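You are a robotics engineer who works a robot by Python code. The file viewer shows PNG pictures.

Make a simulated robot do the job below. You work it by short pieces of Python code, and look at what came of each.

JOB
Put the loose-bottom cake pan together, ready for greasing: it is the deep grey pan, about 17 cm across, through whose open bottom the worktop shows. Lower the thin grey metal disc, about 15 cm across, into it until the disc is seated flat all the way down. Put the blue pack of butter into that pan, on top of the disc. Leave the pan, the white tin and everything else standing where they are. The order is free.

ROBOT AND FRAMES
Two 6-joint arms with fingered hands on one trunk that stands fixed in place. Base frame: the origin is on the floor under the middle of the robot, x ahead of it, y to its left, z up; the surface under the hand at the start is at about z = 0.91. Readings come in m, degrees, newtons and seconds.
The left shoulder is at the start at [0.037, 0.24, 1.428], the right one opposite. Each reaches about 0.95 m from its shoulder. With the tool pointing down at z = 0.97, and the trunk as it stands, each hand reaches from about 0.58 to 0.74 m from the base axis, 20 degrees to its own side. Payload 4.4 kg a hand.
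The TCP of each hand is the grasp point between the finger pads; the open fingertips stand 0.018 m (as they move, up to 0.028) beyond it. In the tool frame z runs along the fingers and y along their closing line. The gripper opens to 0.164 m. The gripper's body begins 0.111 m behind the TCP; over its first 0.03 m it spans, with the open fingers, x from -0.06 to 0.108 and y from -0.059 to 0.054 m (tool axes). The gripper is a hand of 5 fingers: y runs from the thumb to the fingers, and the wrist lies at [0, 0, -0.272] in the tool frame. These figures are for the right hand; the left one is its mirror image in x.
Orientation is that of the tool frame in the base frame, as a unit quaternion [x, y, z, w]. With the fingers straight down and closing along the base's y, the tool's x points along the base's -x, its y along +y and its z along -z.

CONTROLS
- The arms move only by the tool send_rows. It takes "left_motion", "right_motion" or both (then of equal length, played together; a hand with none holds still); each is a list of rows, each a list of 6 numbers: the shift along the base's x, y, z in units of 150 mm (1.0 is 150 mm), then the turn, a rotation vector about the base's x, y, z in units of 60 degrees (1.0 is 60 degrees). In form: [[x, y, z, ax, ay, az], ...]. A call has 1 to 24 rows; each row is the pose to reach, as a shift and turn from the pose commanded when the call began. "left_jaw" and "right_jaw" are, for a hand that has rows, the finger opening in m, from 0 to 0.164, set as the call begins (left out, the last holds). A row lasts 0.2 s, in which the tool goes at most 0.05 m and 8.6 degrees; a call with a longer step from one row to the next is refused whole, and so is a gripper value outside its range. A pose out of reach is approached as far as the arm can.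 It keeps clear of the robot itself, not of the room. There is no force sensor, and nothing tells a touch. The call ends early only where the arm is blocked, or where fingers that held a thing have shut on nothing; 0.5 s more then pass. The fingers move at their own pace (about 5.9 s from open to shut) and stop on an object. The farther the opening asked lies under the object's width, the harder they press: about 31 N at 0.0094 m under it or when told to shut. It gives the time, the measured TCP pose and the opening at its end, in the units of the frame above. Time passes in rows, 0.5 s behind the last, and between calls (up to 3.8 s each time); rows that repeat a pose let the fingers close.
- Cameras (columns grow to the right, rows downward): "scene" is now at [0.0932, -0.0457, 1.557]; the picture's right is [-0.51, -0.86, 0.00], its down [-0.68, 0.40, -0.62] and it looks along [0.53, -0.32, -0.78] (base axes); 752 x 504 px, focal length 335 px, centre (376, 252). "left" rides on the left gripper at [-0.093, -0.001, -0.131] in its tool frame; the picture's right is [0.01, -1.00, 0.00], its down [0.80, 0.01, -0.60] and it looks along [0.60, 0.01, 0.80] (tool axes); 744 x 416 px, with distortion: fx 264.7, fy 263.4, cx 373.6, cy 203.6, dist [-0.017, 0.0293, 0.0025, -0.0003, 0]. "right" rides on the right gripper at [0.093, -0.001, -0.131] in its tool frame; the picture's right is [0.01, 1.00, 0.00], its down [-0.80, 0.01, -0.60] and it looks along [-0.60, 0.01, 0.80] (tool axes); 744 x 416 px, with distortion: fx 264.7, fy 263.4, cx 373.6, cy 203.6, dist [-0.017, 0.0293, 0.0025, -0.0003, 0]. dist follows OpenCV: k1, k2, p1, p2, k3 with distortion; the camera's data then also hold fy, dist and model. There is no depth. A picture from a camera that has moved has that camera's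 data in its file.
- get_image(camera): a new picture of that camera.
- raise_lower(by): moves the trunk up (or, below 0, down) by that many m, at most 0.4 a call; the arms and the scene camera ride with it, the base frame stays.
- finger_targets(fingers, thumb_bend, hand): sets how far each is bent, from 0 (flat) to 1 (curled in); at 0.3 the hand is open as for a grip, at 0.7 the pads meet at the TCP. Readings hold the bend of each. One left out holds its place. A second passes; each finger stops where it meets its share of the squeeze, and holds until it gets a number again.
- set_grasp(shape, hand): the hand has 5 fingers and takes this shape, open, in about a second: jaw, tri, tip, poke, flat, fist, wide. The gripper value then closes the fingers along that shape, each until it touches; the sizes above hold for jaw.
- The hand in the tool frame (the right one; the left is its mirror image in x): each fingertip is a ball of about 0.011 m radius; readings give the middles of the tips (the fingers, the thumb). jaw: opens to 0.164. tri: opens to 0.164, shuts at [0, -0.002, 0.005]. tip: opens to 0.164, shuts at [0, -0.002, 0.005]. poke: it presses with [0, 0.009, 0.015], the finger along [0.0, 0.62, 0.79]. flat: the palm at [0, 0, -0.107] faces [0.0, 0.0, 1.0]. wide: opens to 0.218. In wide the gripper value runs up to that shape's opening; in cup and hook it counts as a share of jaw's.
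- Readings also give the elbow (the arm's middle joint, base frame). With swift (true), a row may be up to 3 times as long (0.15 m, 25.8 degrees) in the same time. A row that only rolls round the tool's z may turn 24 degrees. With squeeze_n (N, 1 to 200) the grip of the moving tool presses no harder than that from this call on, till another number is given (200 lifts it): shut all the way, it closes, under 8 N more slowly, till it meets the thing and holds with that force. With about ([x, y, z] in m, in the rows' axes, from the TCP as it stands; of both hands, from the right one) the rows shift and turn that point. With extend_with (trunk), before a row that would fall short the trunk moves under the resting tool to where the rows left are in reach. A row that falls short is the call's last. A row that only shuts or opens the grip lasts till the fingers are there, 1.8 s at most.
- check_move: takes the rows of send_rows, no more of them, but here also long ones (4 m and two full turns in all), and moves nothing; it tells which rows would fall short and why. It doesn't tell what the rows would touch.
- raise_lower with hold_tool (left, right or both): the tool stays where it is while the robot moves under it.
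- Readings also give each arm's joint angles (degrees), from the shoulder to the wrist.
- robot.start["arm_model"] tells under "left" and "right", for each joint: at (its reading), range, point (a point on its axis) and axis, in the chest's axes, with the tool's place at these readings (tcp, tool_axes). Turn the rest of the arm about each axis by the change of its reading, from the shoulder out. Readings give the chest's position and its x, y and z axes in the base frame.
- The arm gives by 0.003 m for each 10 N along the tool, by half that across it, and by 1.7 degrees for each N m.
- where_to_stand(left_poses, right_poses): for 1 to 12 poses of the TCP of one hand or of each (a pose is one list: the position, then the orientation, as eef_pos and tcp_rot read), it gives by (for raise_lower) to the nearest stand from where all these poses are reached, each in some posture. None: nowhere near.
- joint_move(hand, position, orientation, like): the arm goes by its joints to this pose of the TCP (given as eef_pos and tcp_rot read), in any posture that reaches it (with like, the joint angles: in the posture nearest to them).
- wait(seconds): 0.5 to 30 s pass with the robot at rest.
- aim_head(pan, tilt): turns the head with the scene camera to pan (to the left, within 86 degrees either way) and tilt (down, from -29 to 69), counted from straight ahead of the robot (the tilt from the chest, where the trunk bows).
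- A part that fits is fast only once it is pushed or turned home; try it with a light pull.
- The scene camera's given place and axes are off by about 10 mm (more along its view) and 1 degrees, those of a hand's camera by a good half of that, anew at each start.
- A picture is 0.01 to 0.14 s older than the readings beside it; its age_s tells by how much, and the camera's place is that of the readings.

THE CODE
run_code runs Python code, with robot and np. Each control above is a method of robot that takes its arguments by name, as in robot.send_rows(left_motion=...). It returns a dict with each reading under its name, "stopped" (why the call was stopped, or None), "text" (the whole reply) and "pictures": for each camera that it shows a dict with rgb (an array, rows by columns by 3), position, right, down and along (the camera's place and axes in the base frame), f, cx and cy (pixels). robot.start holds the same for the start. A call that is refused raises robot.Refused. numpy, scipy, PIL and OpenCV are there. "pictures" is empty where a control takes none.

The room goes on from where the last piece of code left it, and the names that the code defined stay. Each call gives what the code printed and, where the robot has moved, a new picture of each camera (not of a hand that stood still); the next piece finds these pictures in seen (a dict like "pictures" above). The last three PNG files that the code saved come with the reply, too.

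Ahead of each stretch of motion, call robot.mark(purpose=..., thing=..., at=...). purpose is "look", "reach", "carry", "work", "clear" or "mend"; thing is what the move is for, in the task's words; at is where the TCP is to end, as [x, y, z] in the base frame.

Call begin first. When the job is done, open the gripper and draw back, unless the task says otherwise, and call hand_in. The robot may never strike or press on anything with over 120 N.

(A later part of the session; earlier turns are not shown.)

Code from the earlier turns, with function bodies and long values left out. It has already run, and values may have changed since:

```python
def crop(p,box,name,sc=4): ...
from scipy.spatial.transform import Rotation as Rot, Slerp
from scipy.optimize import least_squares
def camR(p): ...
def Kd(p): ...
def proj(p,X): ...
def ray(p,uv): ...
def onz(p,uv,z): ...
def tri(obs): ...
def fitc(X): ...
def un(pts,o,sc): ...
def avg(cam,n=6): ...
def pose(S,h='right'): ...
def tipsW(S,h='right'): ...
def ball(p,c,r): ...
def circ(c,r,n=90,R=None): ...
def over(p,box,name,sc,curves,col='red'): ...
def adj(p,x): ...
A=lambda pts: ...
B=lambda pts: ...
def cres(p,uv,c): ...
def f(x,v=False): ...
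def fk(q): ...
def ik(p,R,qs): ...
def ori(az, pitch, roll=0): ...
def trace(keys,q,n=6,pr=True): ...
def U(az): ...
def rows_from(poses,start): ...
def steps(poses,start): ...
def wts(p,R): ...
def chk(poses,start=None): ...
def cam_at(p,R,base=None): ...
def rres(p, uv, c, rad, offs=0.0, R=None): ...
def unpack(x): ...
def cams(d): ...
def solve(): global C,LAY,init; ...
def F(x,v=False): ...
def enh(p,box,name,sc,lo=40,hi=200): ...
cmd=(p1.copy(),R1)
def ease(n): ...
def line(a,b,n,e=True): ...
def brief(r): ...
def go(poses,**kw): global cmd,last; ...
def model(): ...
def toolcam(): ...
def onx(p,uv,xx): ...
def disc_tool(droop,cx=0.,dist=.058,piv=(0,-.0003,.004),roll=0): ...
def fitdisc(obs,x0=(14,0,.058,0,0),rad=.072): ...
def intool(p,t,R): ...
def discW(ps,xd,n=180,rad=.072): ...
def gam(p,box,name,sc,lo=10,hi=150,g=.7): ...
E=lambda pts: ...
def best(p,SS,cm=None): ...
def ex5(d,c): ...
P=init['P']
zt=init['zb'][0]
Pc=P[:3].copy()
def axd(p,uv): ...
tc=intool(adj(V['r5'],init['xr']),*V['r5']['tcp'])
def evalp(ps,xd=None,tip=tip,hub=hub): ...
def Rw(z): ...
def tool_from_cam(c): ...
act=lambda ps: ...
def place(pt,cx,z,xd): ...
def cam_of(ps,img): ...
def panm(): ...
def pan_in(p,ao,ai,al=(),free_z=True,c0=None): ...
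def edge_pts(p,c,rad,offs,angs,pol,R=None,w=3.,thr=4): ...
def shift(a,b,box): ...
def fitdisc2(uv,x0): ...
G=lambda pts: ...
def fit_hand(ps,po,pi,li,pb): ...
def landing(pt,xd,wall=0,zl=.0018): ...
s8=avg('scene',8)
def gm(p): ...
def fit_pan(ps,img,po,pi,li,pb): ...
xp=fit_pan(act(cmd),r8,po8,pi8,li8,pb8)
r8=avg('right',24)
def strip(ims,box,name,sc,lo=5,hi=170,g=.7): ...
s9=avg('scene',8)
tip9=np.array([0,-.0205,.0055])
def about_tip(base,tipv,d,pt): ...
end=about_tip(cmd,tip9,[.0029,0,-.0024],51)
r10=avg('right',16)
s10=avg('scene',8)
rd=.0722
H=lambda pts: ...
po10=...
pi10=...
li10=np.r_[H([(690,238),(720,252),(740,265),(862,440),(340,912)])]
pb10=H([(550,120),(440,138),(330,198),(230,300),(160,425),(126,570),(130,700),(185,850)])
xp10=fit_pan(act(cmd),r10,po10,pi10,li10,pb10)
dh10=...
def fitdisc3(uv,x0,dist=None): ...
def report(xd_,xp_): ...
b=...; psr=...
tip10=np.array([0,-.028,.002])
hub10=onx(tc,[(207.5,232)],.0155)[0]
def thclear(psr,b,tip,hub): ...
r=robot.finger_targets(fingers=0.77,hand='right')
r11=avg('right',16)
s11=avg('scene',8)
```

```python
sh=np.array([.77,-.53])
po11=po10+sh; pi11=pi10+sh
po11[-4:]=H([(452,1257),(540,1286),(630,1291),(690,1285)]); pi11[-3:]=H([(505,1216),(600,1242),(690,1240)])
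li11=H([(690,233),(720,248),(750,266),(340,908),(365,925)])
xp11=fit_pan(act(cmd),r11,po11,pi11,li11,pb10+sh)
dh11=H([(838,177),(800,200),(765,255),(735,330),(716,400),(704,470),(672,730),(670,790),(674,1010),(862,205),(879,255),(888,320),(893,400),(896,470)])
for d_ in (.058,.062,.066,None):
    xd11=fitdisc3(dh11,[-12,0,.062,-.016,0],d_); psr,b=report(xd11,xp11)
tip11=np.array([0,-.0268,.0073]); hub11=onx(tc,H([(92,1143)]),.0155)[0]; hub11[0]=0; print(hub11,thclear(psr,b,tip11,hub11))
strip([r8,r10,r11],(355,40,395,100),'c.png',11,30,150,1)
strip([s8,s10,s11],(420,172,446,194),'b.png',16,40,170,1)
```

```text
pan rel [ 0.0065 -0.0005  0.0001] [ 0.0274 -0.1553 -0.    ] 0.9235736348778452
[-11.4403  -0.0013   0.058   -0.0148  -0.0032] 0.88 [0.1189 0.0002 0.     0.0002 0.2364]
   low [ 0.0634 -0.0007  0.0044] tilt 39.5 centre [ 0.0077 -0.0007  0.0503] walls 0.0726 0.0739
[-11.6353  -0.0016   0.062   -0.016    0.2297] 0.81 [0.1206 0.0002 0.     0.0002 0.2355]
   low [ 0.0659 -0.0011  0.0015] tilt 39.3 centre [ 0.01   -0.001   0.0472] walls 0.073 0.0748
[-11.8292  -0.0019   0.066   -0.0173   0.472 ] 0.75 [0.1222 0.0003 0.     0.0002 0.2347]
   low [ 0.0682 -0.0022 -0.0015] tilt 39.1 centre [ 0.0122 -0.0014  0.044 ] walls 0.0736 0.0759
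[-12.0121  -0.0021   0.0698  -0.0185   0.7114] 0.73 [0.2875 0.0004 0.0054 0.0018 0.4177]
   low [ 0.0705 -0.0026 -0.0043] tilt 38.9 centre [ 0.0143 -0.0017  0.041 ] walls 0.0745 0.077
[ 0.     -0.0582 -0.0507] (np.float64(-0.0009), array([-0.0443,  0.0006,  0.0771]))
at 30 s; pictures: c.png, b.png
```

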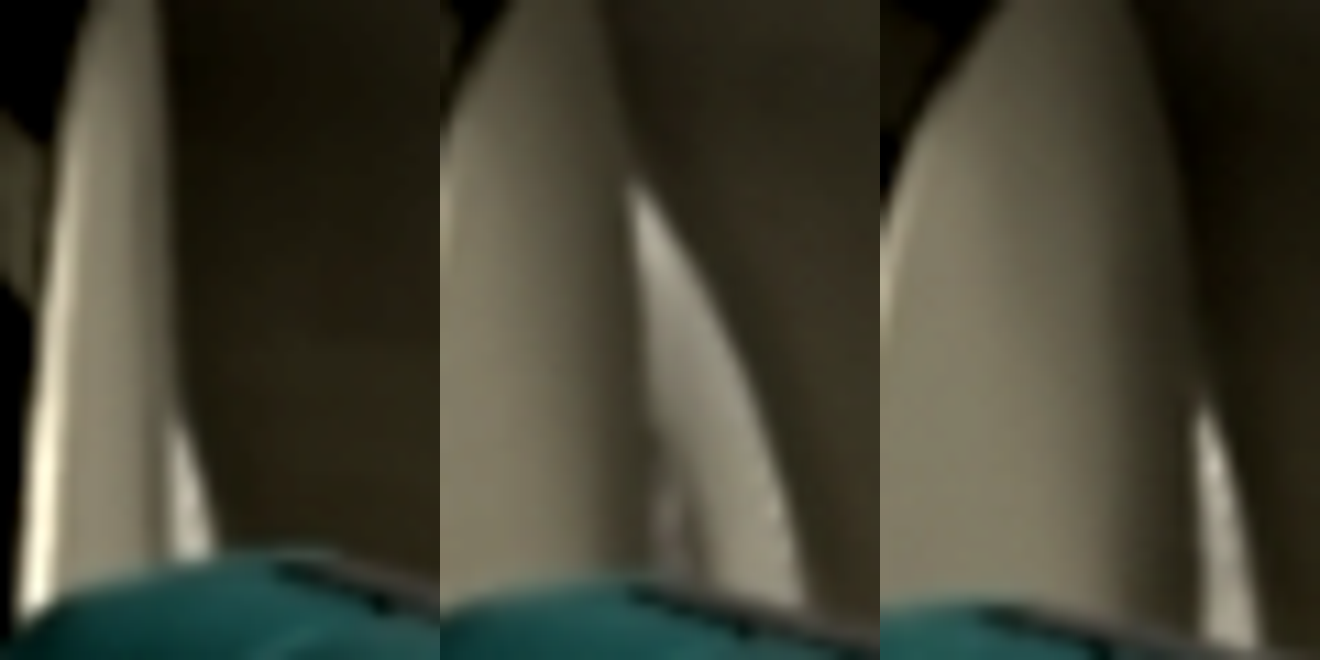

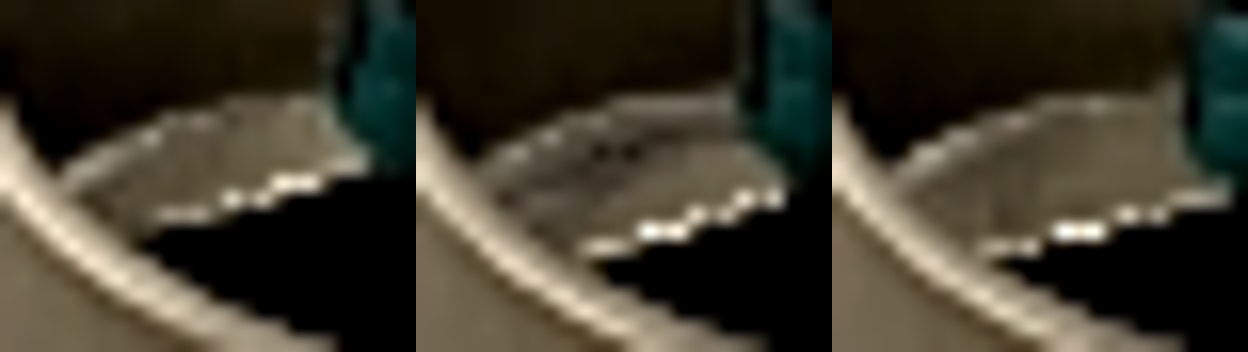

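```python
th0=np.radians(39.3); rho=.0112; l0=.1325; kk=.0152
def tip_pan(pt,th):
    l=l0+rho*(np.radians(pt-51)+th0-th); xl=rd*np.cos(th)+kk*np.sin(th)
    return np.array([xl-l*np.cos(th)-rho*np.sin(th),0,.002+l*np.sin(th)-rho*np.cos(th)])
t00=tip_pan(51,th0); print(t00)
base=cmd; seg=[]
for u in ease(10):
    pt=51+27*u; th=th0-np.radians(4.4)*(u**1.15); bias=.0018*min(1,u/.5)
    ps=about_tip(base,tip11,tip_pan(pt,th)-t00+[bias,.0005*min(1,u/.3),0],pt); seg.append(ps)
    pr=(act(ps)[0],Rot.from_rotvec(xp11[3:])*act(ps)[1])
    print(round(pt,1),round(np.degrees(th),1),ps[0],thclear(pr,b+[bias,0,0],tip11,hub11))
t=chk(seg,cmd); print(t)
if t.startswith('every'):
    robot.mark(purpose='carry',thing='thin grey metal disc',at=[float(v) for v in seg[-1][0]])
    S12=go(seg); r12=avg('right',16); s12=avg('scene',8)
    psr=(act(cmd)[0],Rot.from_rotvec(xp11[3:])*act(cmd)[1])
    over(cam_of(psr,gm(r12)),(240,20,520,290),'a.png',4,[circ(b,.0639,120),circ(b+[0,0,.002],.0738,120)])
    crop(gm(s12),(400,130,500,225),'b.png',10)
    print('scene: tin',shift(s11,s12,(345,140,395,210)),'pan',shift(s11,s12,(408,160,424,215)))
```

```text
[-0.0441  0.      0.0773]
52.4 39.1 [ 0.5668 -0.5496  1.0112] (np.float64(-0.0004), array([-0.0447,  0.0007,  0.077 ]))
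54.7 38.9 [ 0.5674 -0.5495  1.0102] (np.float64(0.0004), array([-0.0453,  0.0009,  0.0767]))
57.6 38.4 [ 0.568  -0.5493  1.0089] (np.float64(0.0012), array([-0.0461,  0.0011,  0.0763]))
61.0 37.9 [ 0.5686 -0.5492  1.0072] (np.float64(0.0019), array([-0.0471,  0.0011,  0.0757]))
64.5 37.3 [ 0.5692 -0.5492  1.0053] (np.float64(0.0024), array([-0.0481,  0.0011,  0.075 ]))
68.0 36.7 [ 0.5692 -0.5492  1.0032] (np.float64(0.0027), array([-0.0492,  0.0011,  0.0743]))
71.4 36.1 [ 0.5691 -0.5492  1.0011] (np.float64(0.0028), array([-0.0503,  0.0011,  0.0736]))
74.3 35.6 [ 0.5689 -0.5492  0.9992] (np.float64(0.0028), array([-0.0512,  0.0011,  0.0729]))
76.6 35.2 [ 0.5687 -0.5492  0.9977] (np.float64(0.0027), array([-0.0519,  0.0012,  0.0723]))
78.0 34.9 [ 0.5686 -0.5492  0.9967] (np.float64(0.0026), array([-0.0524,  0.0012,  0.0719]))
every row is in reach
right fingertips at the last pose, as now bent (base frame): [[0.56, -0.506, 1.002], [0.56, -0.535, 1.002], [0.56, -0.563, 1.002], [0.56, -0.592, 1.002], [0.544, -0.549, 0.984]]
t 32.7 stopped None
  right_eef_pos [0.5683, -0.5483, 0.9975]
  right_tcp_rot [0.703, 0.703, 0.076, 0.073]
  right_gripper_width 0.0359
  right_bend [0.74, 0.68]
  right_fingertips [[0.0429, 0.0027, -0.0013], [0.0141, 0.0028, -0.0008], [-0.0142, 0.0035, -0.001], [-0.0427, 0.0032, -0.001], [0.0004, -0.0241, 0.0065]]
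  right_joint angles [24.6, 48.3, 0.0, 72.8, 47.3, -89.3, -5.6]
  err [-0.0003  0.0009  0.0008] [ 0.2418 -0.0986  0.0254]
scene: tin [ 0.3114 -0.0061] pan [-0.9946 -1.0831]
at 33 s; pictures: scene, right, a.png, b.png
```

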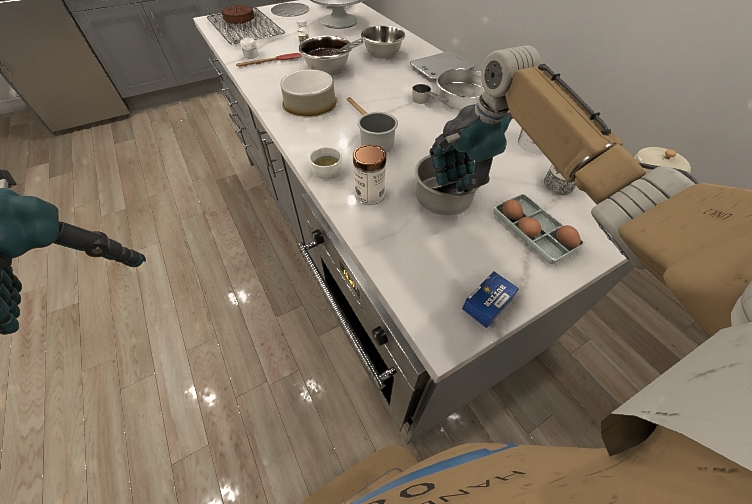

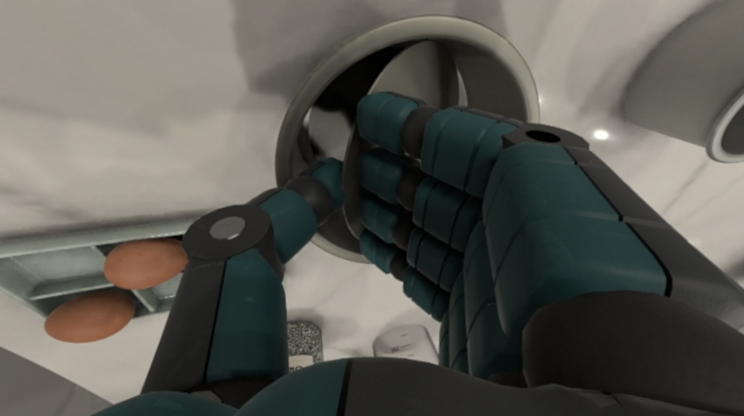

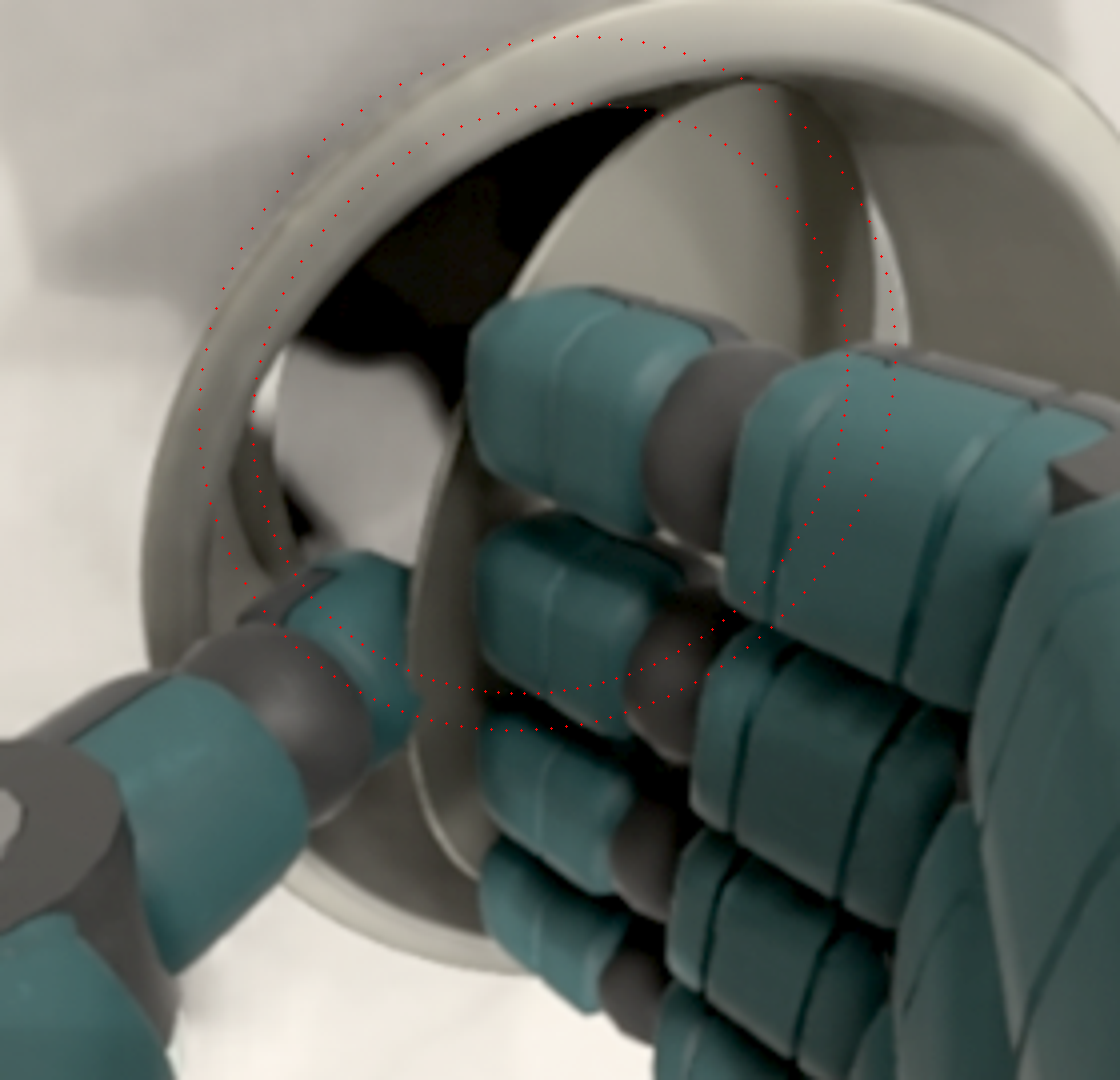

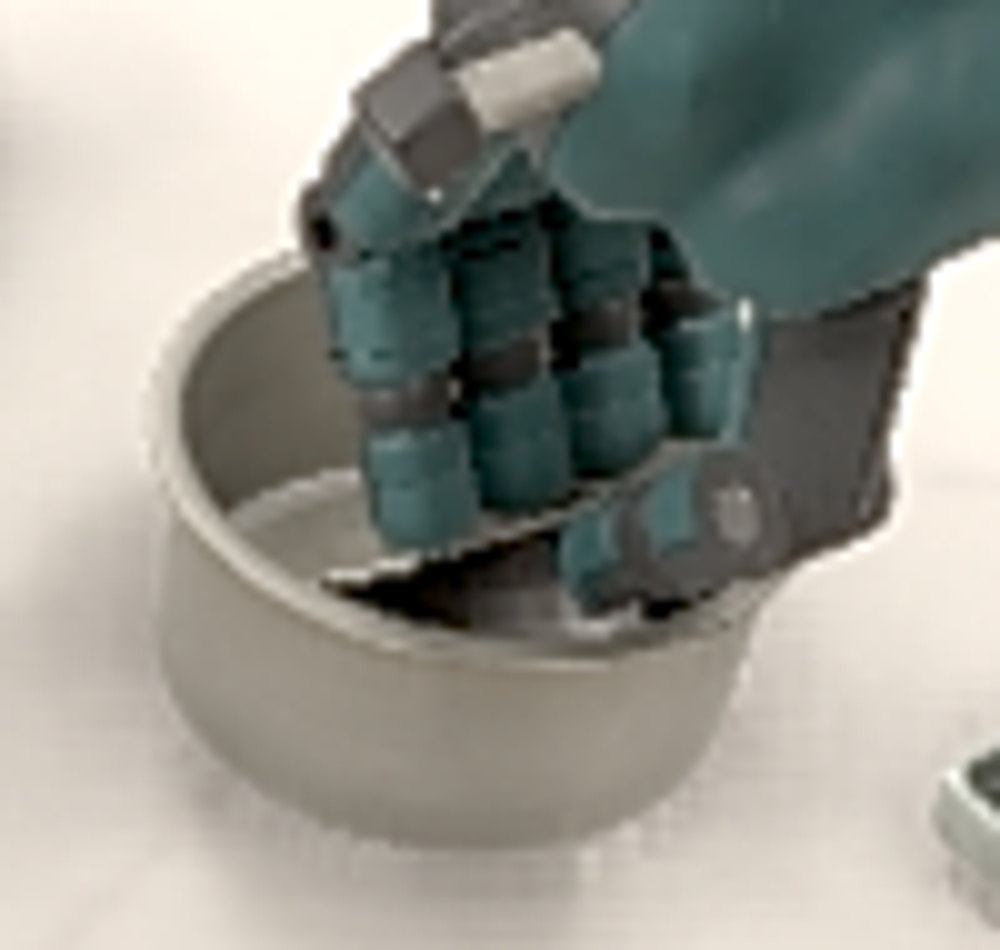

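```python
crop(gm(r12),(265,5,545,270),'a.png',5)
strip([r12],(400,30,490,115),'b.png',12,10,150,.8)
```

```text
at 33 s; pictures: a.png, b.png
```

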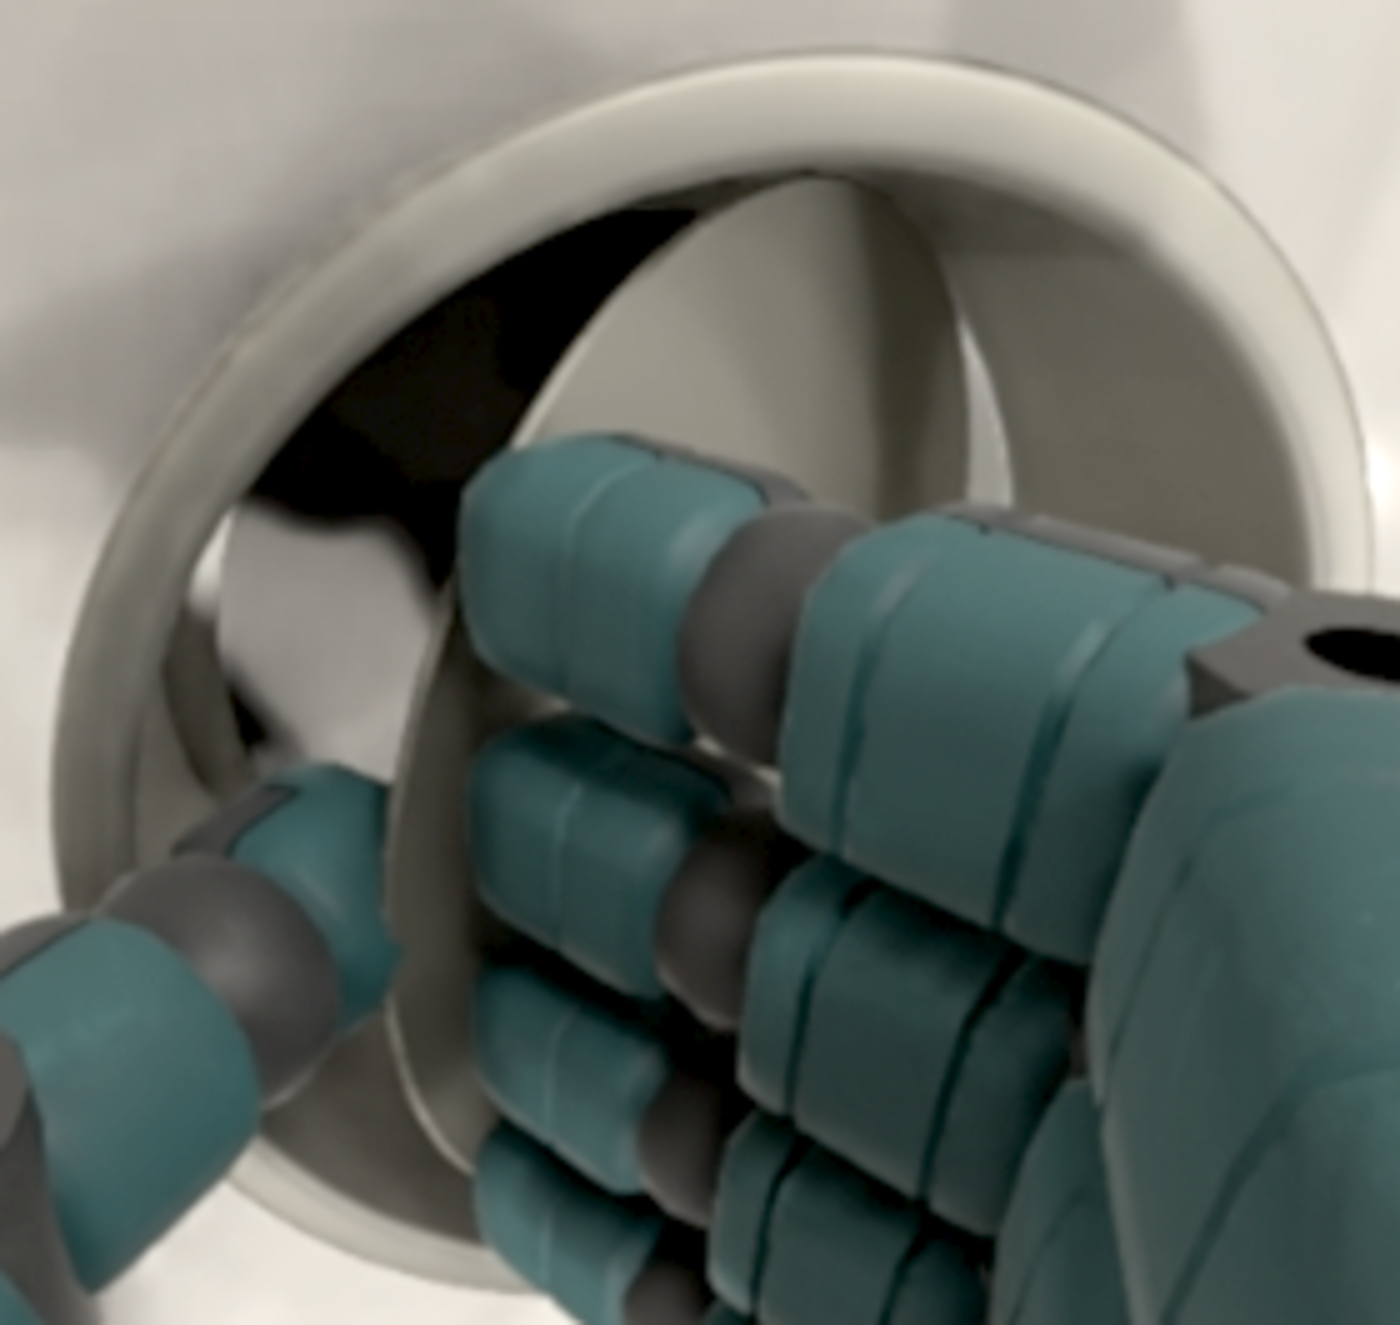

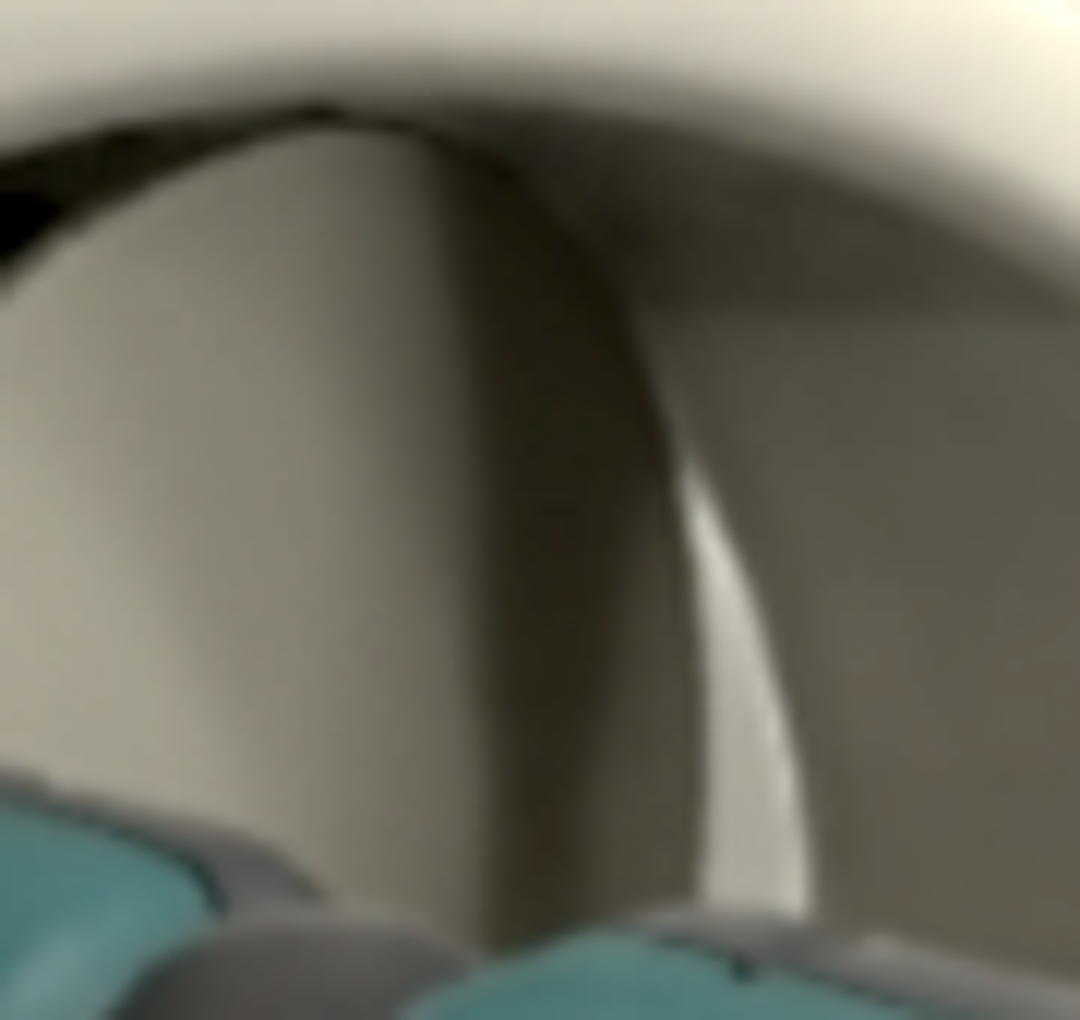

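```python
J=lambda pts:un(pts,(265,5),5)
po12=J([(870,47),(740,57),(610,93),(480,150),(1000,63),(1130,115),(1240,203),(1320,322),(1362,450),(1373,560),(130,500),(75,630),(50,780),(62,905),(240,1198),(340,1255),(440,1284),(510,1294)])
pi12=J([(860,165),(700,185),(560,233),(420,322),(300,435),(205,560),(1000,190),(1130,252),(1235,355),(1295,480),(1310,570),(280,1152),(370,1208),(470,1238)])
li12=J([(226,530),(219,600),(225,680),(242,745),(650,210),(690,215)])
lo12=np.r_[un([(700,470),(760,600),(800,760),(812,890)],(400,30),12),J([(165,690),(188,760),(210,795)])]
def g_(x):
    p=cam_of((act(cmd)[0],Rot.from_rotvec(x[3:])*act(cmd)[1]),r12); c=Pc+x[:3]; b=np.r_[c[:2],zt+x[2]]
    return np.r_[rres(p,po12,c,P[3],P[4])/.8,rres(p,pi12,c,P[3],-P[4])/1,rres(p,li12,b+[0,0,.0015],.0639)/.4,rres(p,lo12,b+[0,0,.002],.0738)/.4,x[3:]/.005]
s=least_squares(g_,np.zeros(6),x_scale=.001); xp12=s.x; print(xp12[:3],np.degrees(xp12[3:]),np.round(s.fun,1))
dh12=np.r_[J([(515,440),(560,360),(620,285),(700,217),(815,177),(450,580),(415,680),(392,790),(383,880),(387,1030),(410,1110),(455,1170)]),un([(520,185),(625,305),(690,510),(705,700),(700,880)],(400,30),12)]
def fitdisc4(uv,x0):
    def g(x):
        c,R=disc_tool(x[0],x[1],x[2],(0,x[3],.004),x[4])
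        return rres(tc,uv,c,rd-.0007,.0007,R)/.4
    s=least_squares(g,x0,x_scale=[1,.001,.001,.001,1]); print(s.x,np.round(s.fun,1),np.sqrt(np.diag(np.linalg.inv(s.jac.T@s.jac)))); return s.x
xd12=fitdisc4(dh12,[-42,0,.066,-.01,0]); psr,b=report(xd12,xp12)
X=discW(psr,xd12,721,rd); print('high',X[X[:,2].argmax()]-b, psr[1].inv().apply(X[X[:,2].argmax()]-psr[0]))
tip12=np.array([0,-.0235,.006]); hub12=onx(tc,[(227,228)],.0155)[0]; hub12[0]=0; print(hub12,thclear(psr,b,tip12,hub12))
over(cam_of(psr,gm(r12)),(400,30,490,115),'b.png',12,[circ(b+[0,0,.002],.0639,180),circ(b+[0,0,.002],.0738,180)])
```

```text
[ 0.0113 -0.0009 -0.0006] [-0.0178 -0.4626  0.    ] [ 2.4  2.2  1.5  1.3  2.5  2.   1.1  0.1 -0.4 -0.2  0.8  1.1  1.   0.3  1.   0.8 -0.  -0.4 -1.4 -1.9 -2.  -2.9 -3.3 -2.2 -1.8 -1.6 -1.  -0.1  0.4 -0.9 -0.6
 -1.   1.7  0.6  0.3  1.2 -1.  -1.2 -0.6 -0.1 -0.1 -0.2 -0.5 -0.7 -2.6 -0.1 -1.6  0. ]
[-39.0756  -0.0019   0.054   -0.0054  -0.9369] [-0.5  1.2  0.8 -0.3 -1.2 -0.3  0.6 -0.2 -1.1  0.2  0.7 -0.3 -0.2  1.2  0.7 -0.3 -0.7] [0.1636 0.0003 0.0008 0.0006 0.4218]
   low [0.0636 0.0014 0.0017] tilt 38.5 centre [0.0071 0.0001 0.0467] walls 0.073 0.0732
high [-0.0493 -0.0012  0.0916] [-0.0028 -0.0168 -0.0101]
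[ 0.     -0.0567 -0.0506] (np.float64(0.0035), array([-0.0524,  0.0015,  0.0745]))
at 33 s; pictures: b.png
```

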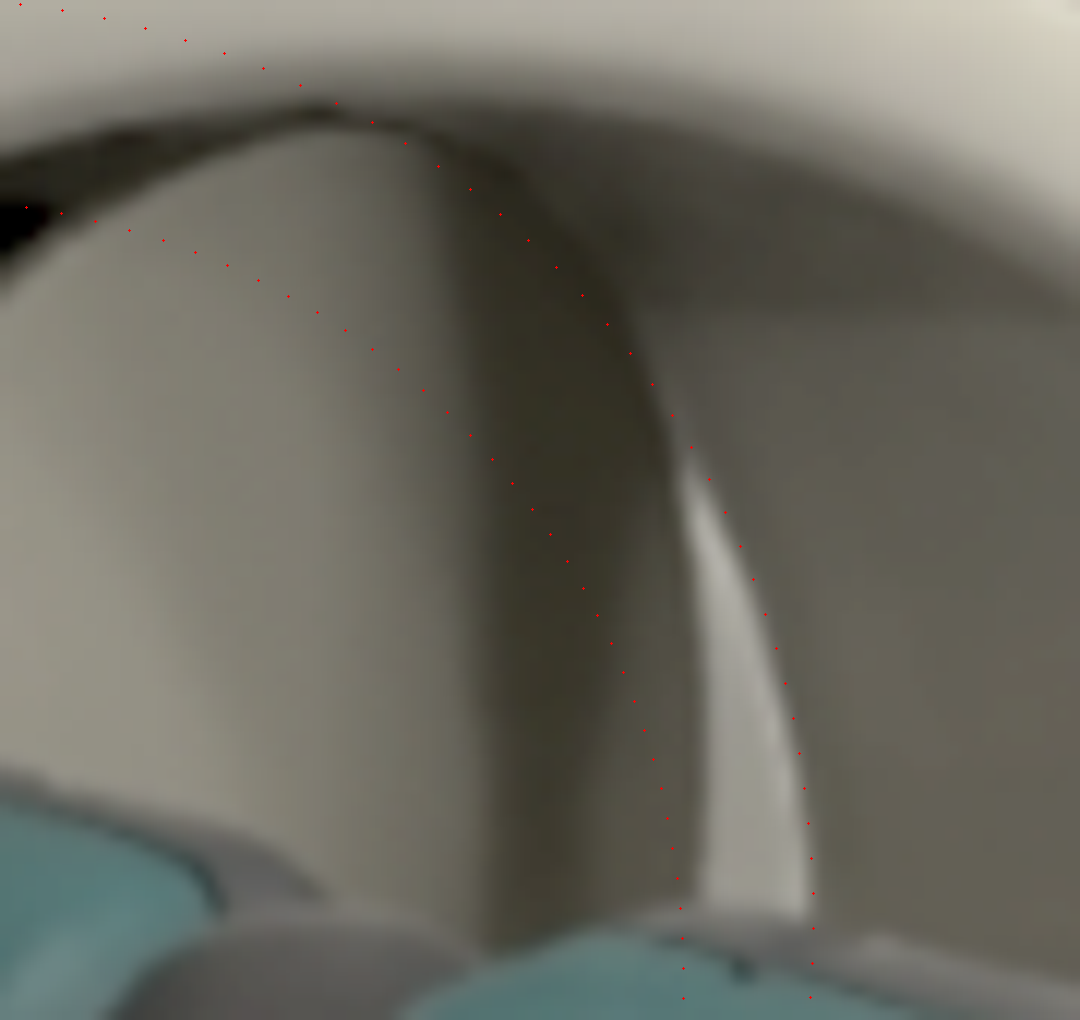

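```python
E12=np.array([0,-.0168,-.0101]); E13=np.array([0,-.018,-.009]); base=cmd; Ew=base[0]+base[1].apply(E12); b12=b.copy()
seg=[]
for u in ease(7):
    pt=78-21*u; R=ori(0,pt); ps=(Ew+np.array([.0005,0,.0035])*u-R.apply(E12+(E13-E12)*u),R); seg.append(ps)
    pr=(act(ps)[0],Rot.from_rotvec(xp12[3:])*act(ps)[1]); print(round(pt,1),ps[0],thclear(pr,b,tip12+(tip11-tip12)*u,hub12+(hub11-hub12)*u))
robot.mark(purpose='mend',thing='thin grey metal disc',at=[float(v) for v in seg[-1][0]])
S13=go(seg); r13=avg('right',16); s13=avg('scene',8)
psr=(act(cmd)[0],Rot.from_rotvec(xp12[3:])*act(cmd)[1])
over(cam_of(psr,gm(r13)),(235,0,495,265),'a.png',5,[circ(b,.0639,120),circ(b+[0,0,.002],.0738,120)])
crop(gm(s13),(400,130,500,225),'b.png',10)
print('scene: tin',shift(s12,s13,(345,140,395,210)),'pan',shift(s12,s13,(408,160,424,215)))
```

```text
76.2 [ 0.5689 -0.5492  0.9977] (np.float64(0.0034), array([-0.052 ,  0.0015,  0.0746]))
73.2 [ 0.5694 -0.5492  0.9994] (np.float64(0.0031), array([-0.0513,  0.0015,  0.0749]))
69.5 [ 0.5698 -0.5492  1.0016] (np.float64(0.0026), array([-0.0504,  0.0015,  0.0752]))
65.5 [ 0.5702 -0.5492  1.0039] (np.float64(0.0021), array([-0.0494,  0.0015,  0.0756]))
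61.8 [ 0.5704 -0.5492  1.006 ] (np.float64(0.0015), array([-0.0485,  0.0015,  0.0761]))
58.8 [ 0.5705 -0.5492  1.0078] (np.float64(0.0009), array([-0.0477,  0.0015,  0.0764]))
57.0 [ 0.5706 -0.5492  1.0089] (np.float64(0.0006), array([-0.0472,  0.0015,  0.0767]))
t 34.6 stopped None
  right_eef_pos [0.5682, -0.5494, 1.0086]
  right_tcp_rot [0.679, 0.678, 0.201, 0.198]
  right_gripper_width 0.0337
  right_bend [0.78, 0.68]
  right_fingertips [[0.043, -0.0064, -0.0062], [0.0142, -0.0062, -0.0064], [-0.0139, -0.0049, -0.0061], [-0.0431, -0.0061, -0.0055], [0.0006, -0.0256, 0.0071]]
  right_joint angles [7.1, 55.3, 0.0, 89.5, 54.4, -63.4, 2.0]
  err [-0.0024 -0.0002 -0.0003] [ 0.256   0.2301 -0.0087]
scene: tin [-0.3071 -0.0346] pan [0.0414 0.124 ]
at 35 s; pictures: scene, right, a.png, b.png
```

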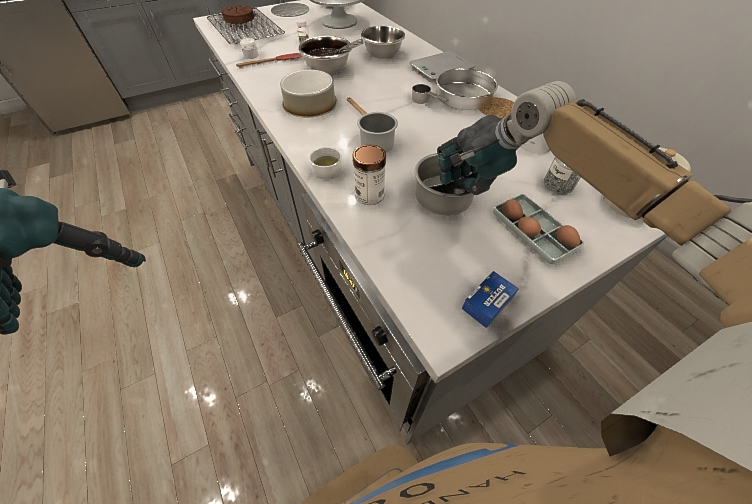

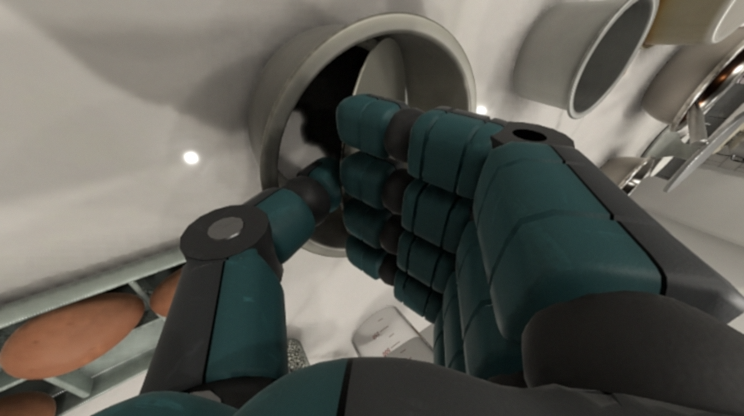

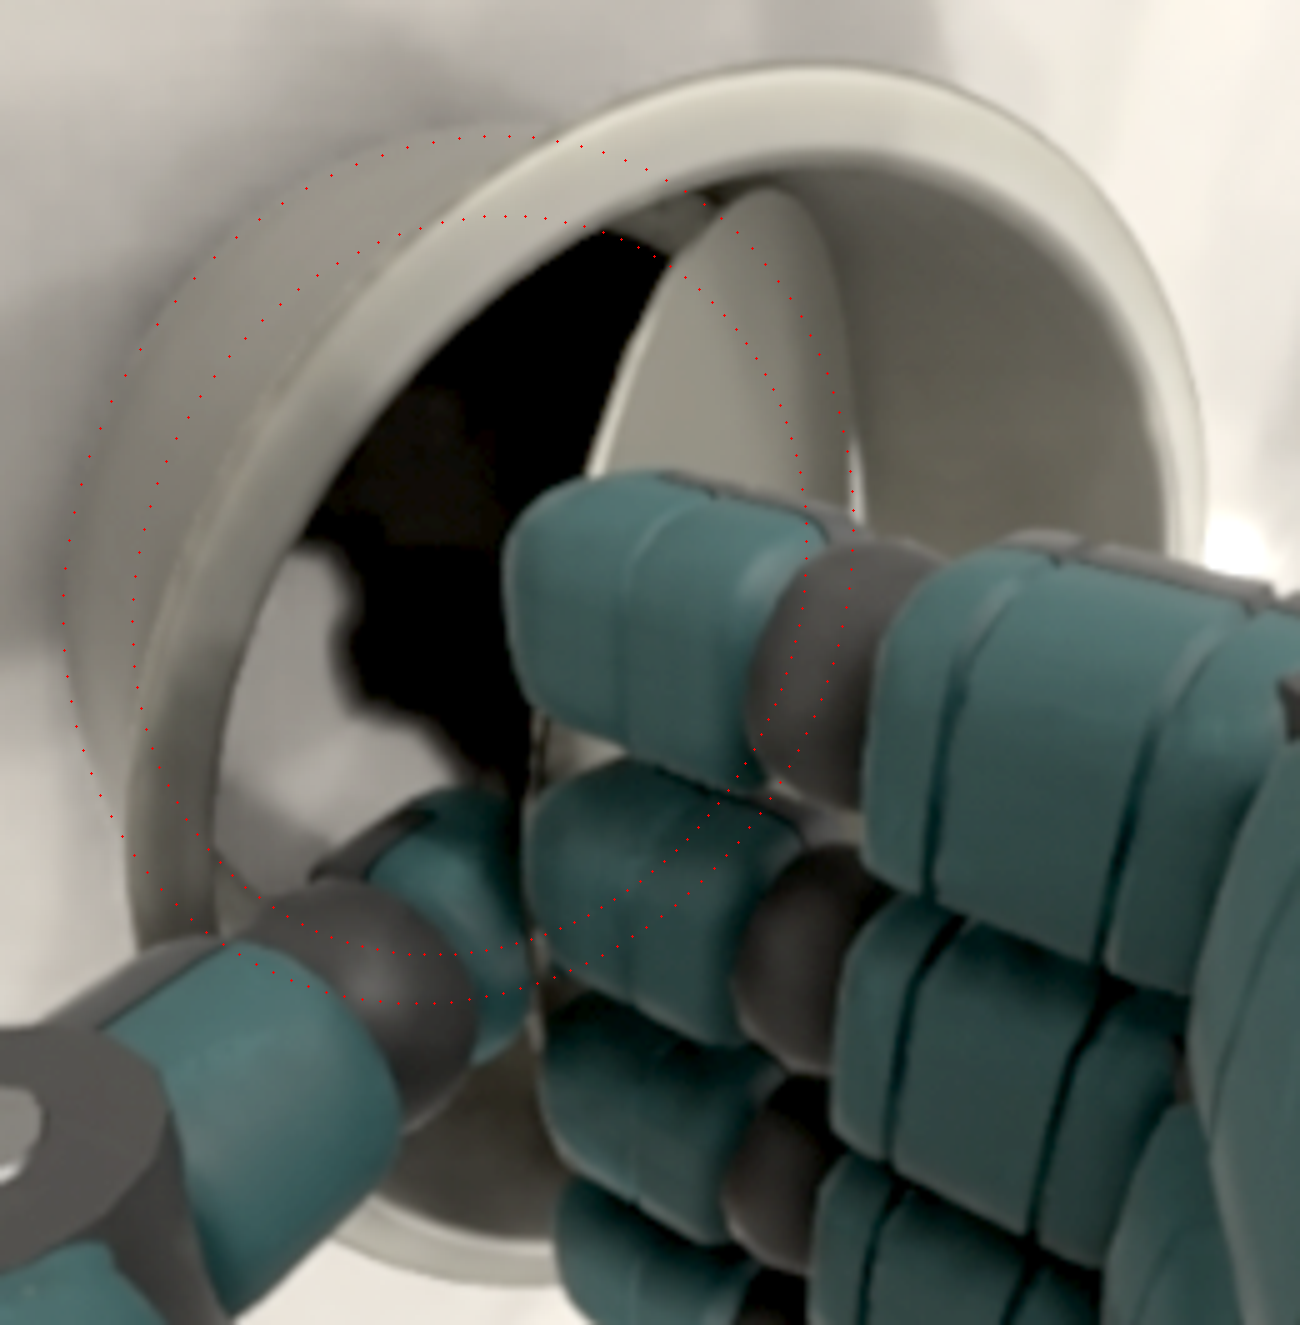

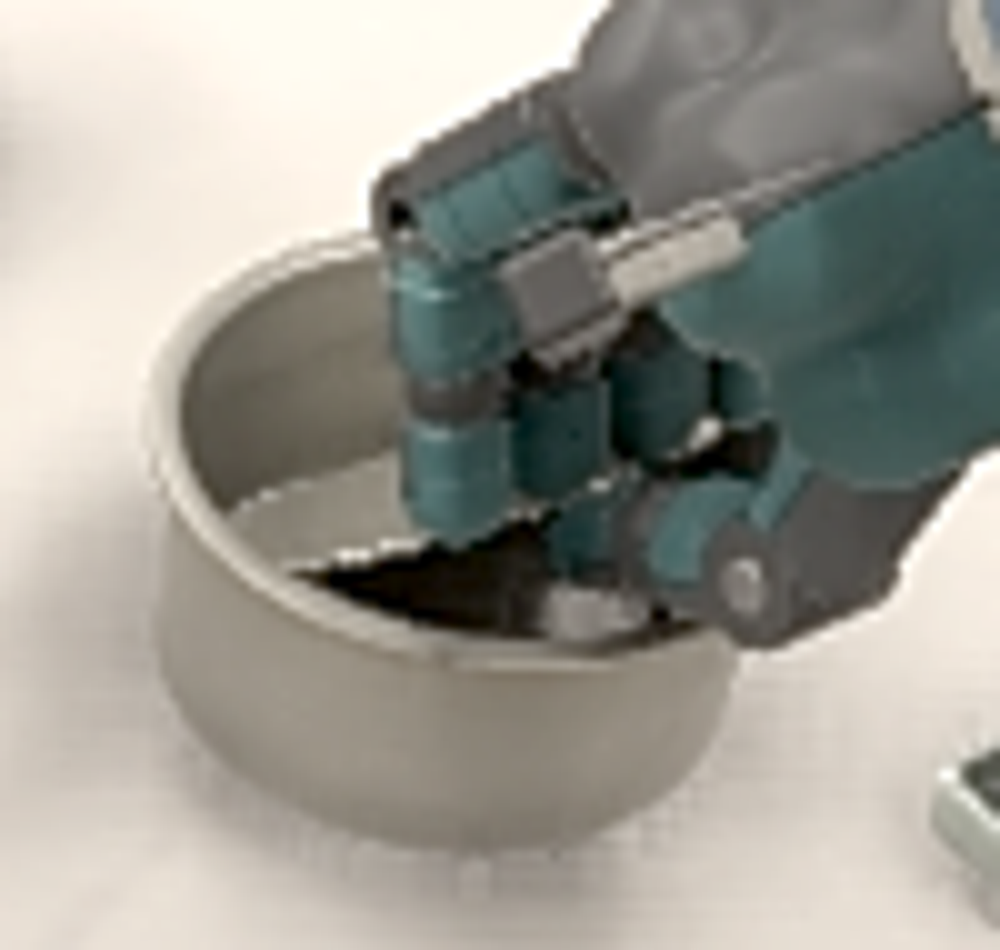

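```python
K_=lambda pts:un(pts,(235,0),5)
def fit_pan2(img,po,pi,li,lo,pb=None):
    def g_(x):
        p=cam_of((act(cmd)[0],Rot.from_rotvec(x[3:])*act(cmd)[1]),img); c=Pc+x[:3]; b=np.r_[c[:2],zt+x[2]]
        return np.r_[rres(p,po,c,P[3],P[4])/.8,rres(p,pi,c,P[3],-P[4])/1,rres(p,li,b+[0,0,.0005],.0642)/.4,rres(p,lo,b+[0,0,.002],.0738)/.4,rres(p,pb,b,.0748)/.8 if pb is not None else [],x[3:]/.005]
    s=least_squares(g_,np.zeros(6),x_scale=.001); print(s.x[:3],np.degrees(s.x[3:]),np.round(s.fun,1)); return s.x
po13=K_([(820,60),(720,71),(620,102),(530,153),(920,76),(1020,126),(1110,213),(1175,330),(1205,470),(124,840),(136,940),(335,1243),(430,1274),(540,1285)])
pi13=K_([(830,156),(720,178),(600,228),(490,305),(380,420),(285,560),(230,700),(213,830),(930,176),(1030,235),(1110,335),(1160,480),(385,1205),(470,1234),(545,1241)])
li13=K_([(620,232),(645,242),(665,253),(222,855),(255,893)])
lo13=K_([(858,450),(864,515)])
pb13=K_([(490,124),(390,138),(280,196),(180,295),(105,425),(65,570),(68,690),(100,790)])
xp13=fit_pan2(r13,po13,pi13,li13,lo13,pb13)
dh13=K_([(768,187),(725,208),(680,252),(640,322),(610,395),(588,470),(532,725),(526,780),(529,1000),(800,205),(828,255),(845,330),(851,420),(851,500)])
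for d_ in (.054,.057,.060,.063,None):
    xd13=fitdisc3(dh13,[-20,0,.058,-.013,0],d_); psr,b=report(xd13,xp13)
    X=discW(psr,xd13,721,rd); print('   high',X[X[:,2].argmax()]-b, psr[1].inv().apply(X[X[:,2].argmax()]-psr[0]))
tip13=np.array([0,-.0256,.007]); hub13=onx(tc,[(225,228)],.0155)[0]; hub13[0]=0; print(hub13,thclear(psr,b,tip13,hub13))
strip([r11,r13],(325,130,365,220),'a.png',12,3,120,.7)
strip([s11,s12,s13],(419,172,445,194),'b.png',16,40,170,1)
```

```text
[ 0.0119 -0.0006 -0.0001] [ 0.0715 -0.0066 -0.    ] [ 1.8  1.7  1.6  0.7  1.3  0.1 -0.8 -0.7 -0.5  1.9  1.   0.6 -0.8 -0.8 -0.1 -1.2 -1.4 -1.5 -1.6 -0.7 -0.3 -1.1 -0.7 -1.2 -0.8  0.6 -0.3 -0.5 -0.4 -0.1  0.1
  0.  -0.3  1.5  0.3  0.4  0.3  0.7 -0.2 -1.1 -1.3 -0.3  0.2  0.   0.2 -0.  -0. ]
[-19.2749  -0.0019   0.054   -0.011   -0.6508] 1.14 [0.1208 0.0002 0.     0.0002 0.2646]
   low [0.0633 0.0005 0.0104] tilt 37.8 centre [ 0.0063 -0.0004  0.0546] walls 0.0724 0.0734
   high [-0.0508 -0.0013  0.0988] [-0.0026 -0.017  -0.0132]
[-19.4801  -0.0021   0.057   -0.0123  -0.4202] 1.03 [0.122  0.0002 0.     0.0002 0.2644]
   low [0.0649 0.0001 0.0082] tilt 37.6 centre [ 0.0077 -0.0007  0.0522] walls 0.0726 0.074
   high [-0.0495 -0.0015  0.0963] [-0.0027 -0.0173 -0.0103]
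[-19.6845  -0.0022   0.06    -0.0135  -0.1837] 0.92 [0.1233 0.0002 0.     0.0002 0.2643]
   low [ 0.0665 -0.0009  0.006 ] tilt 37.4 centre [ 0.0091 -0.0009  0.0499] walls 0.0728 0.0747
   high [-0.0482 -0.001   0.0937] [-0.0023 -0.0176 -0.0075]
[-19.8883  -0.0024   0.063   -0.0148   0.0589] 0.81 [0.1246 0.0002 0.     0.0002 0.2642]
   low [ 0.0681 -0.0012  0.0039] tilt 37.2 centre [ 0.0106 -0.0012  0.0475] walls 0.0732 0.0754
   high [-0.047  -0.0012  0.0911] [-0.0024 -0.018  -0.0047]
[-20.5776  -0.0029   0.0732  -0.0194   0.9383] 0.6 [0.3067 0.0003 0.0041 0.0019 0.4568]
   low [ 0.0734 -0.0038 -0.0034] tilt 36.5 centre [ 0.0154 -0.0021  0.0395] walls 0.0753 0.0781
   high [-0.0427 -0.0004  0.0825] [-0.0016 -0.019   0.005 ]
[ 0.     -0.0574 -0.0507] (np.float64(0.0011), array([-0.0471,  0.0012,  0.0772]))
at 35 s; pictures: a.png, b.png
```

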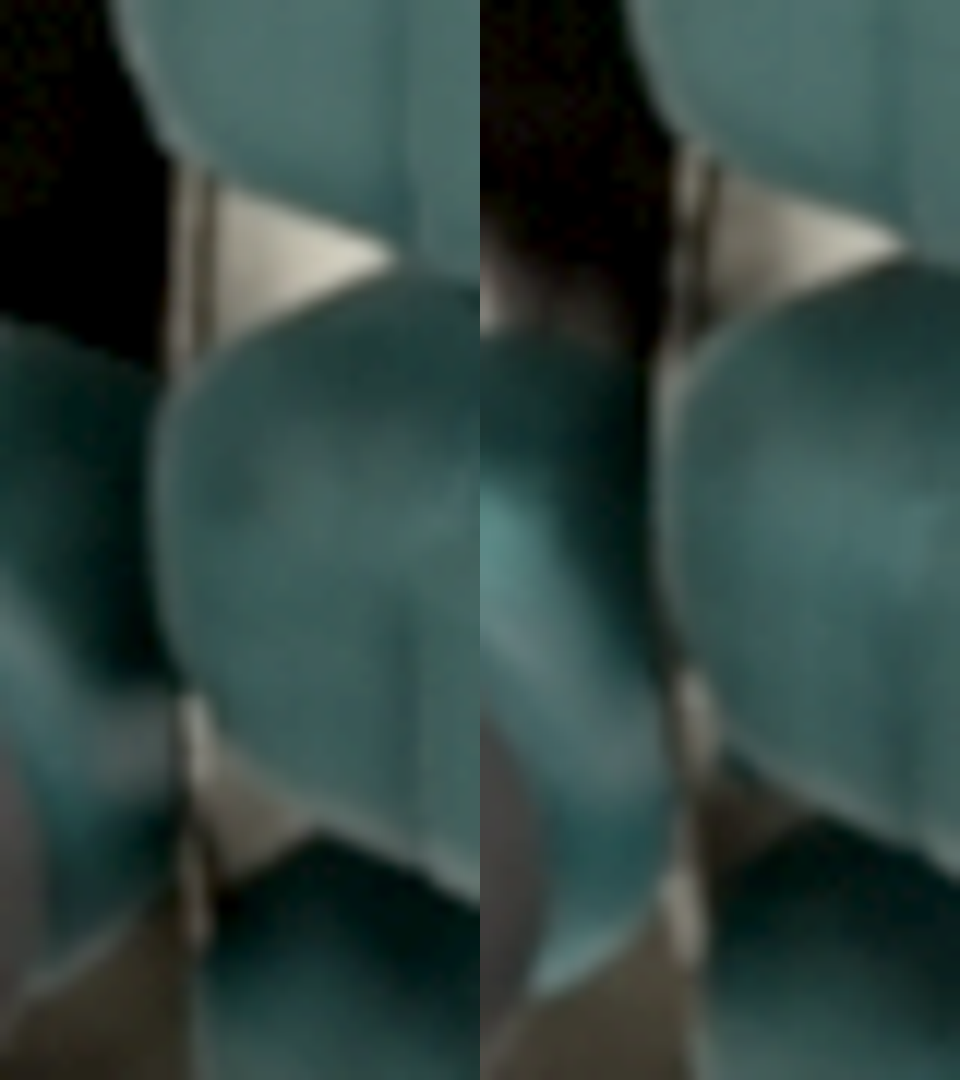

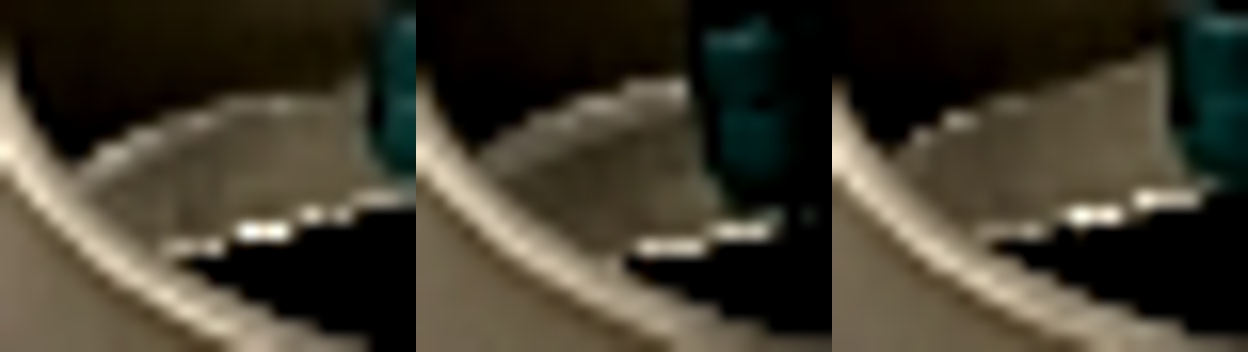

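```python
base=cmd; b13=b.copy()
seg=[about_tip(base,tip13,d,pt) for d,pt in (([.0015,.0005,-.0003],57),([.0032,.0009,-.0008],57.1),([.0042,.0009,-.002],57.3),([.0047,.0009,-.0032],57.6),([.005,.0009,-.0038],57.8))]
robot.mark(purpose='carry',thing='thin grey metal disc',at=[float(v) for v in seg[-1][0]])
S14=go(seg); r14=avg('right',16); s14=avg('scene',8)
psr=(act(cmd)[0],Rot.from_rotvec(xp13[3:])*act(cmd)[1])
over(cam_of(psr,gm(r14)),(235,0,495,265),'a.png',5,[circ(b,.0642,120),circ(b+[0,0,.002],.0738,120)])
strip([r13,r14],(380,40,425,115),'b.png',13,30,150,1)
print('scene: tin',shift(s13,s14,(345,140,395,210)),'pan',shift(s13,s14,(408,160,424,215)))
```

```text
t 36.2 stopped None
  right_eef_pos [0.5763, -0.5479, 1.005]
  right_tcp_rot [0.679, 0.68, 0.196, 0.195]
  right_gripper_width 0.0337
  right_bend [0.76, 0.68]
  right_fingertips [[0.0422, -0.0031, -0.0033], [0.0142, -0.0039, -0.0047], [-0.0141, -0.0034, -0.004], [-0.043, -0.0024, -0.0047], [-0.0002, -0.0248, 0.0068]]
  right_joint angles [8.8, 53.9, 0.0, 87.9, 53.3, -64.6, 0.8]
  err [0.0005 0.0004 0.0002] [0.0554 0.0977 0.1003]
scene: tin [0.1319 0.0065] pan [-1.0829 -1.271 ]
at 36 s; pictures: scene, right, a.png, b.png
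```

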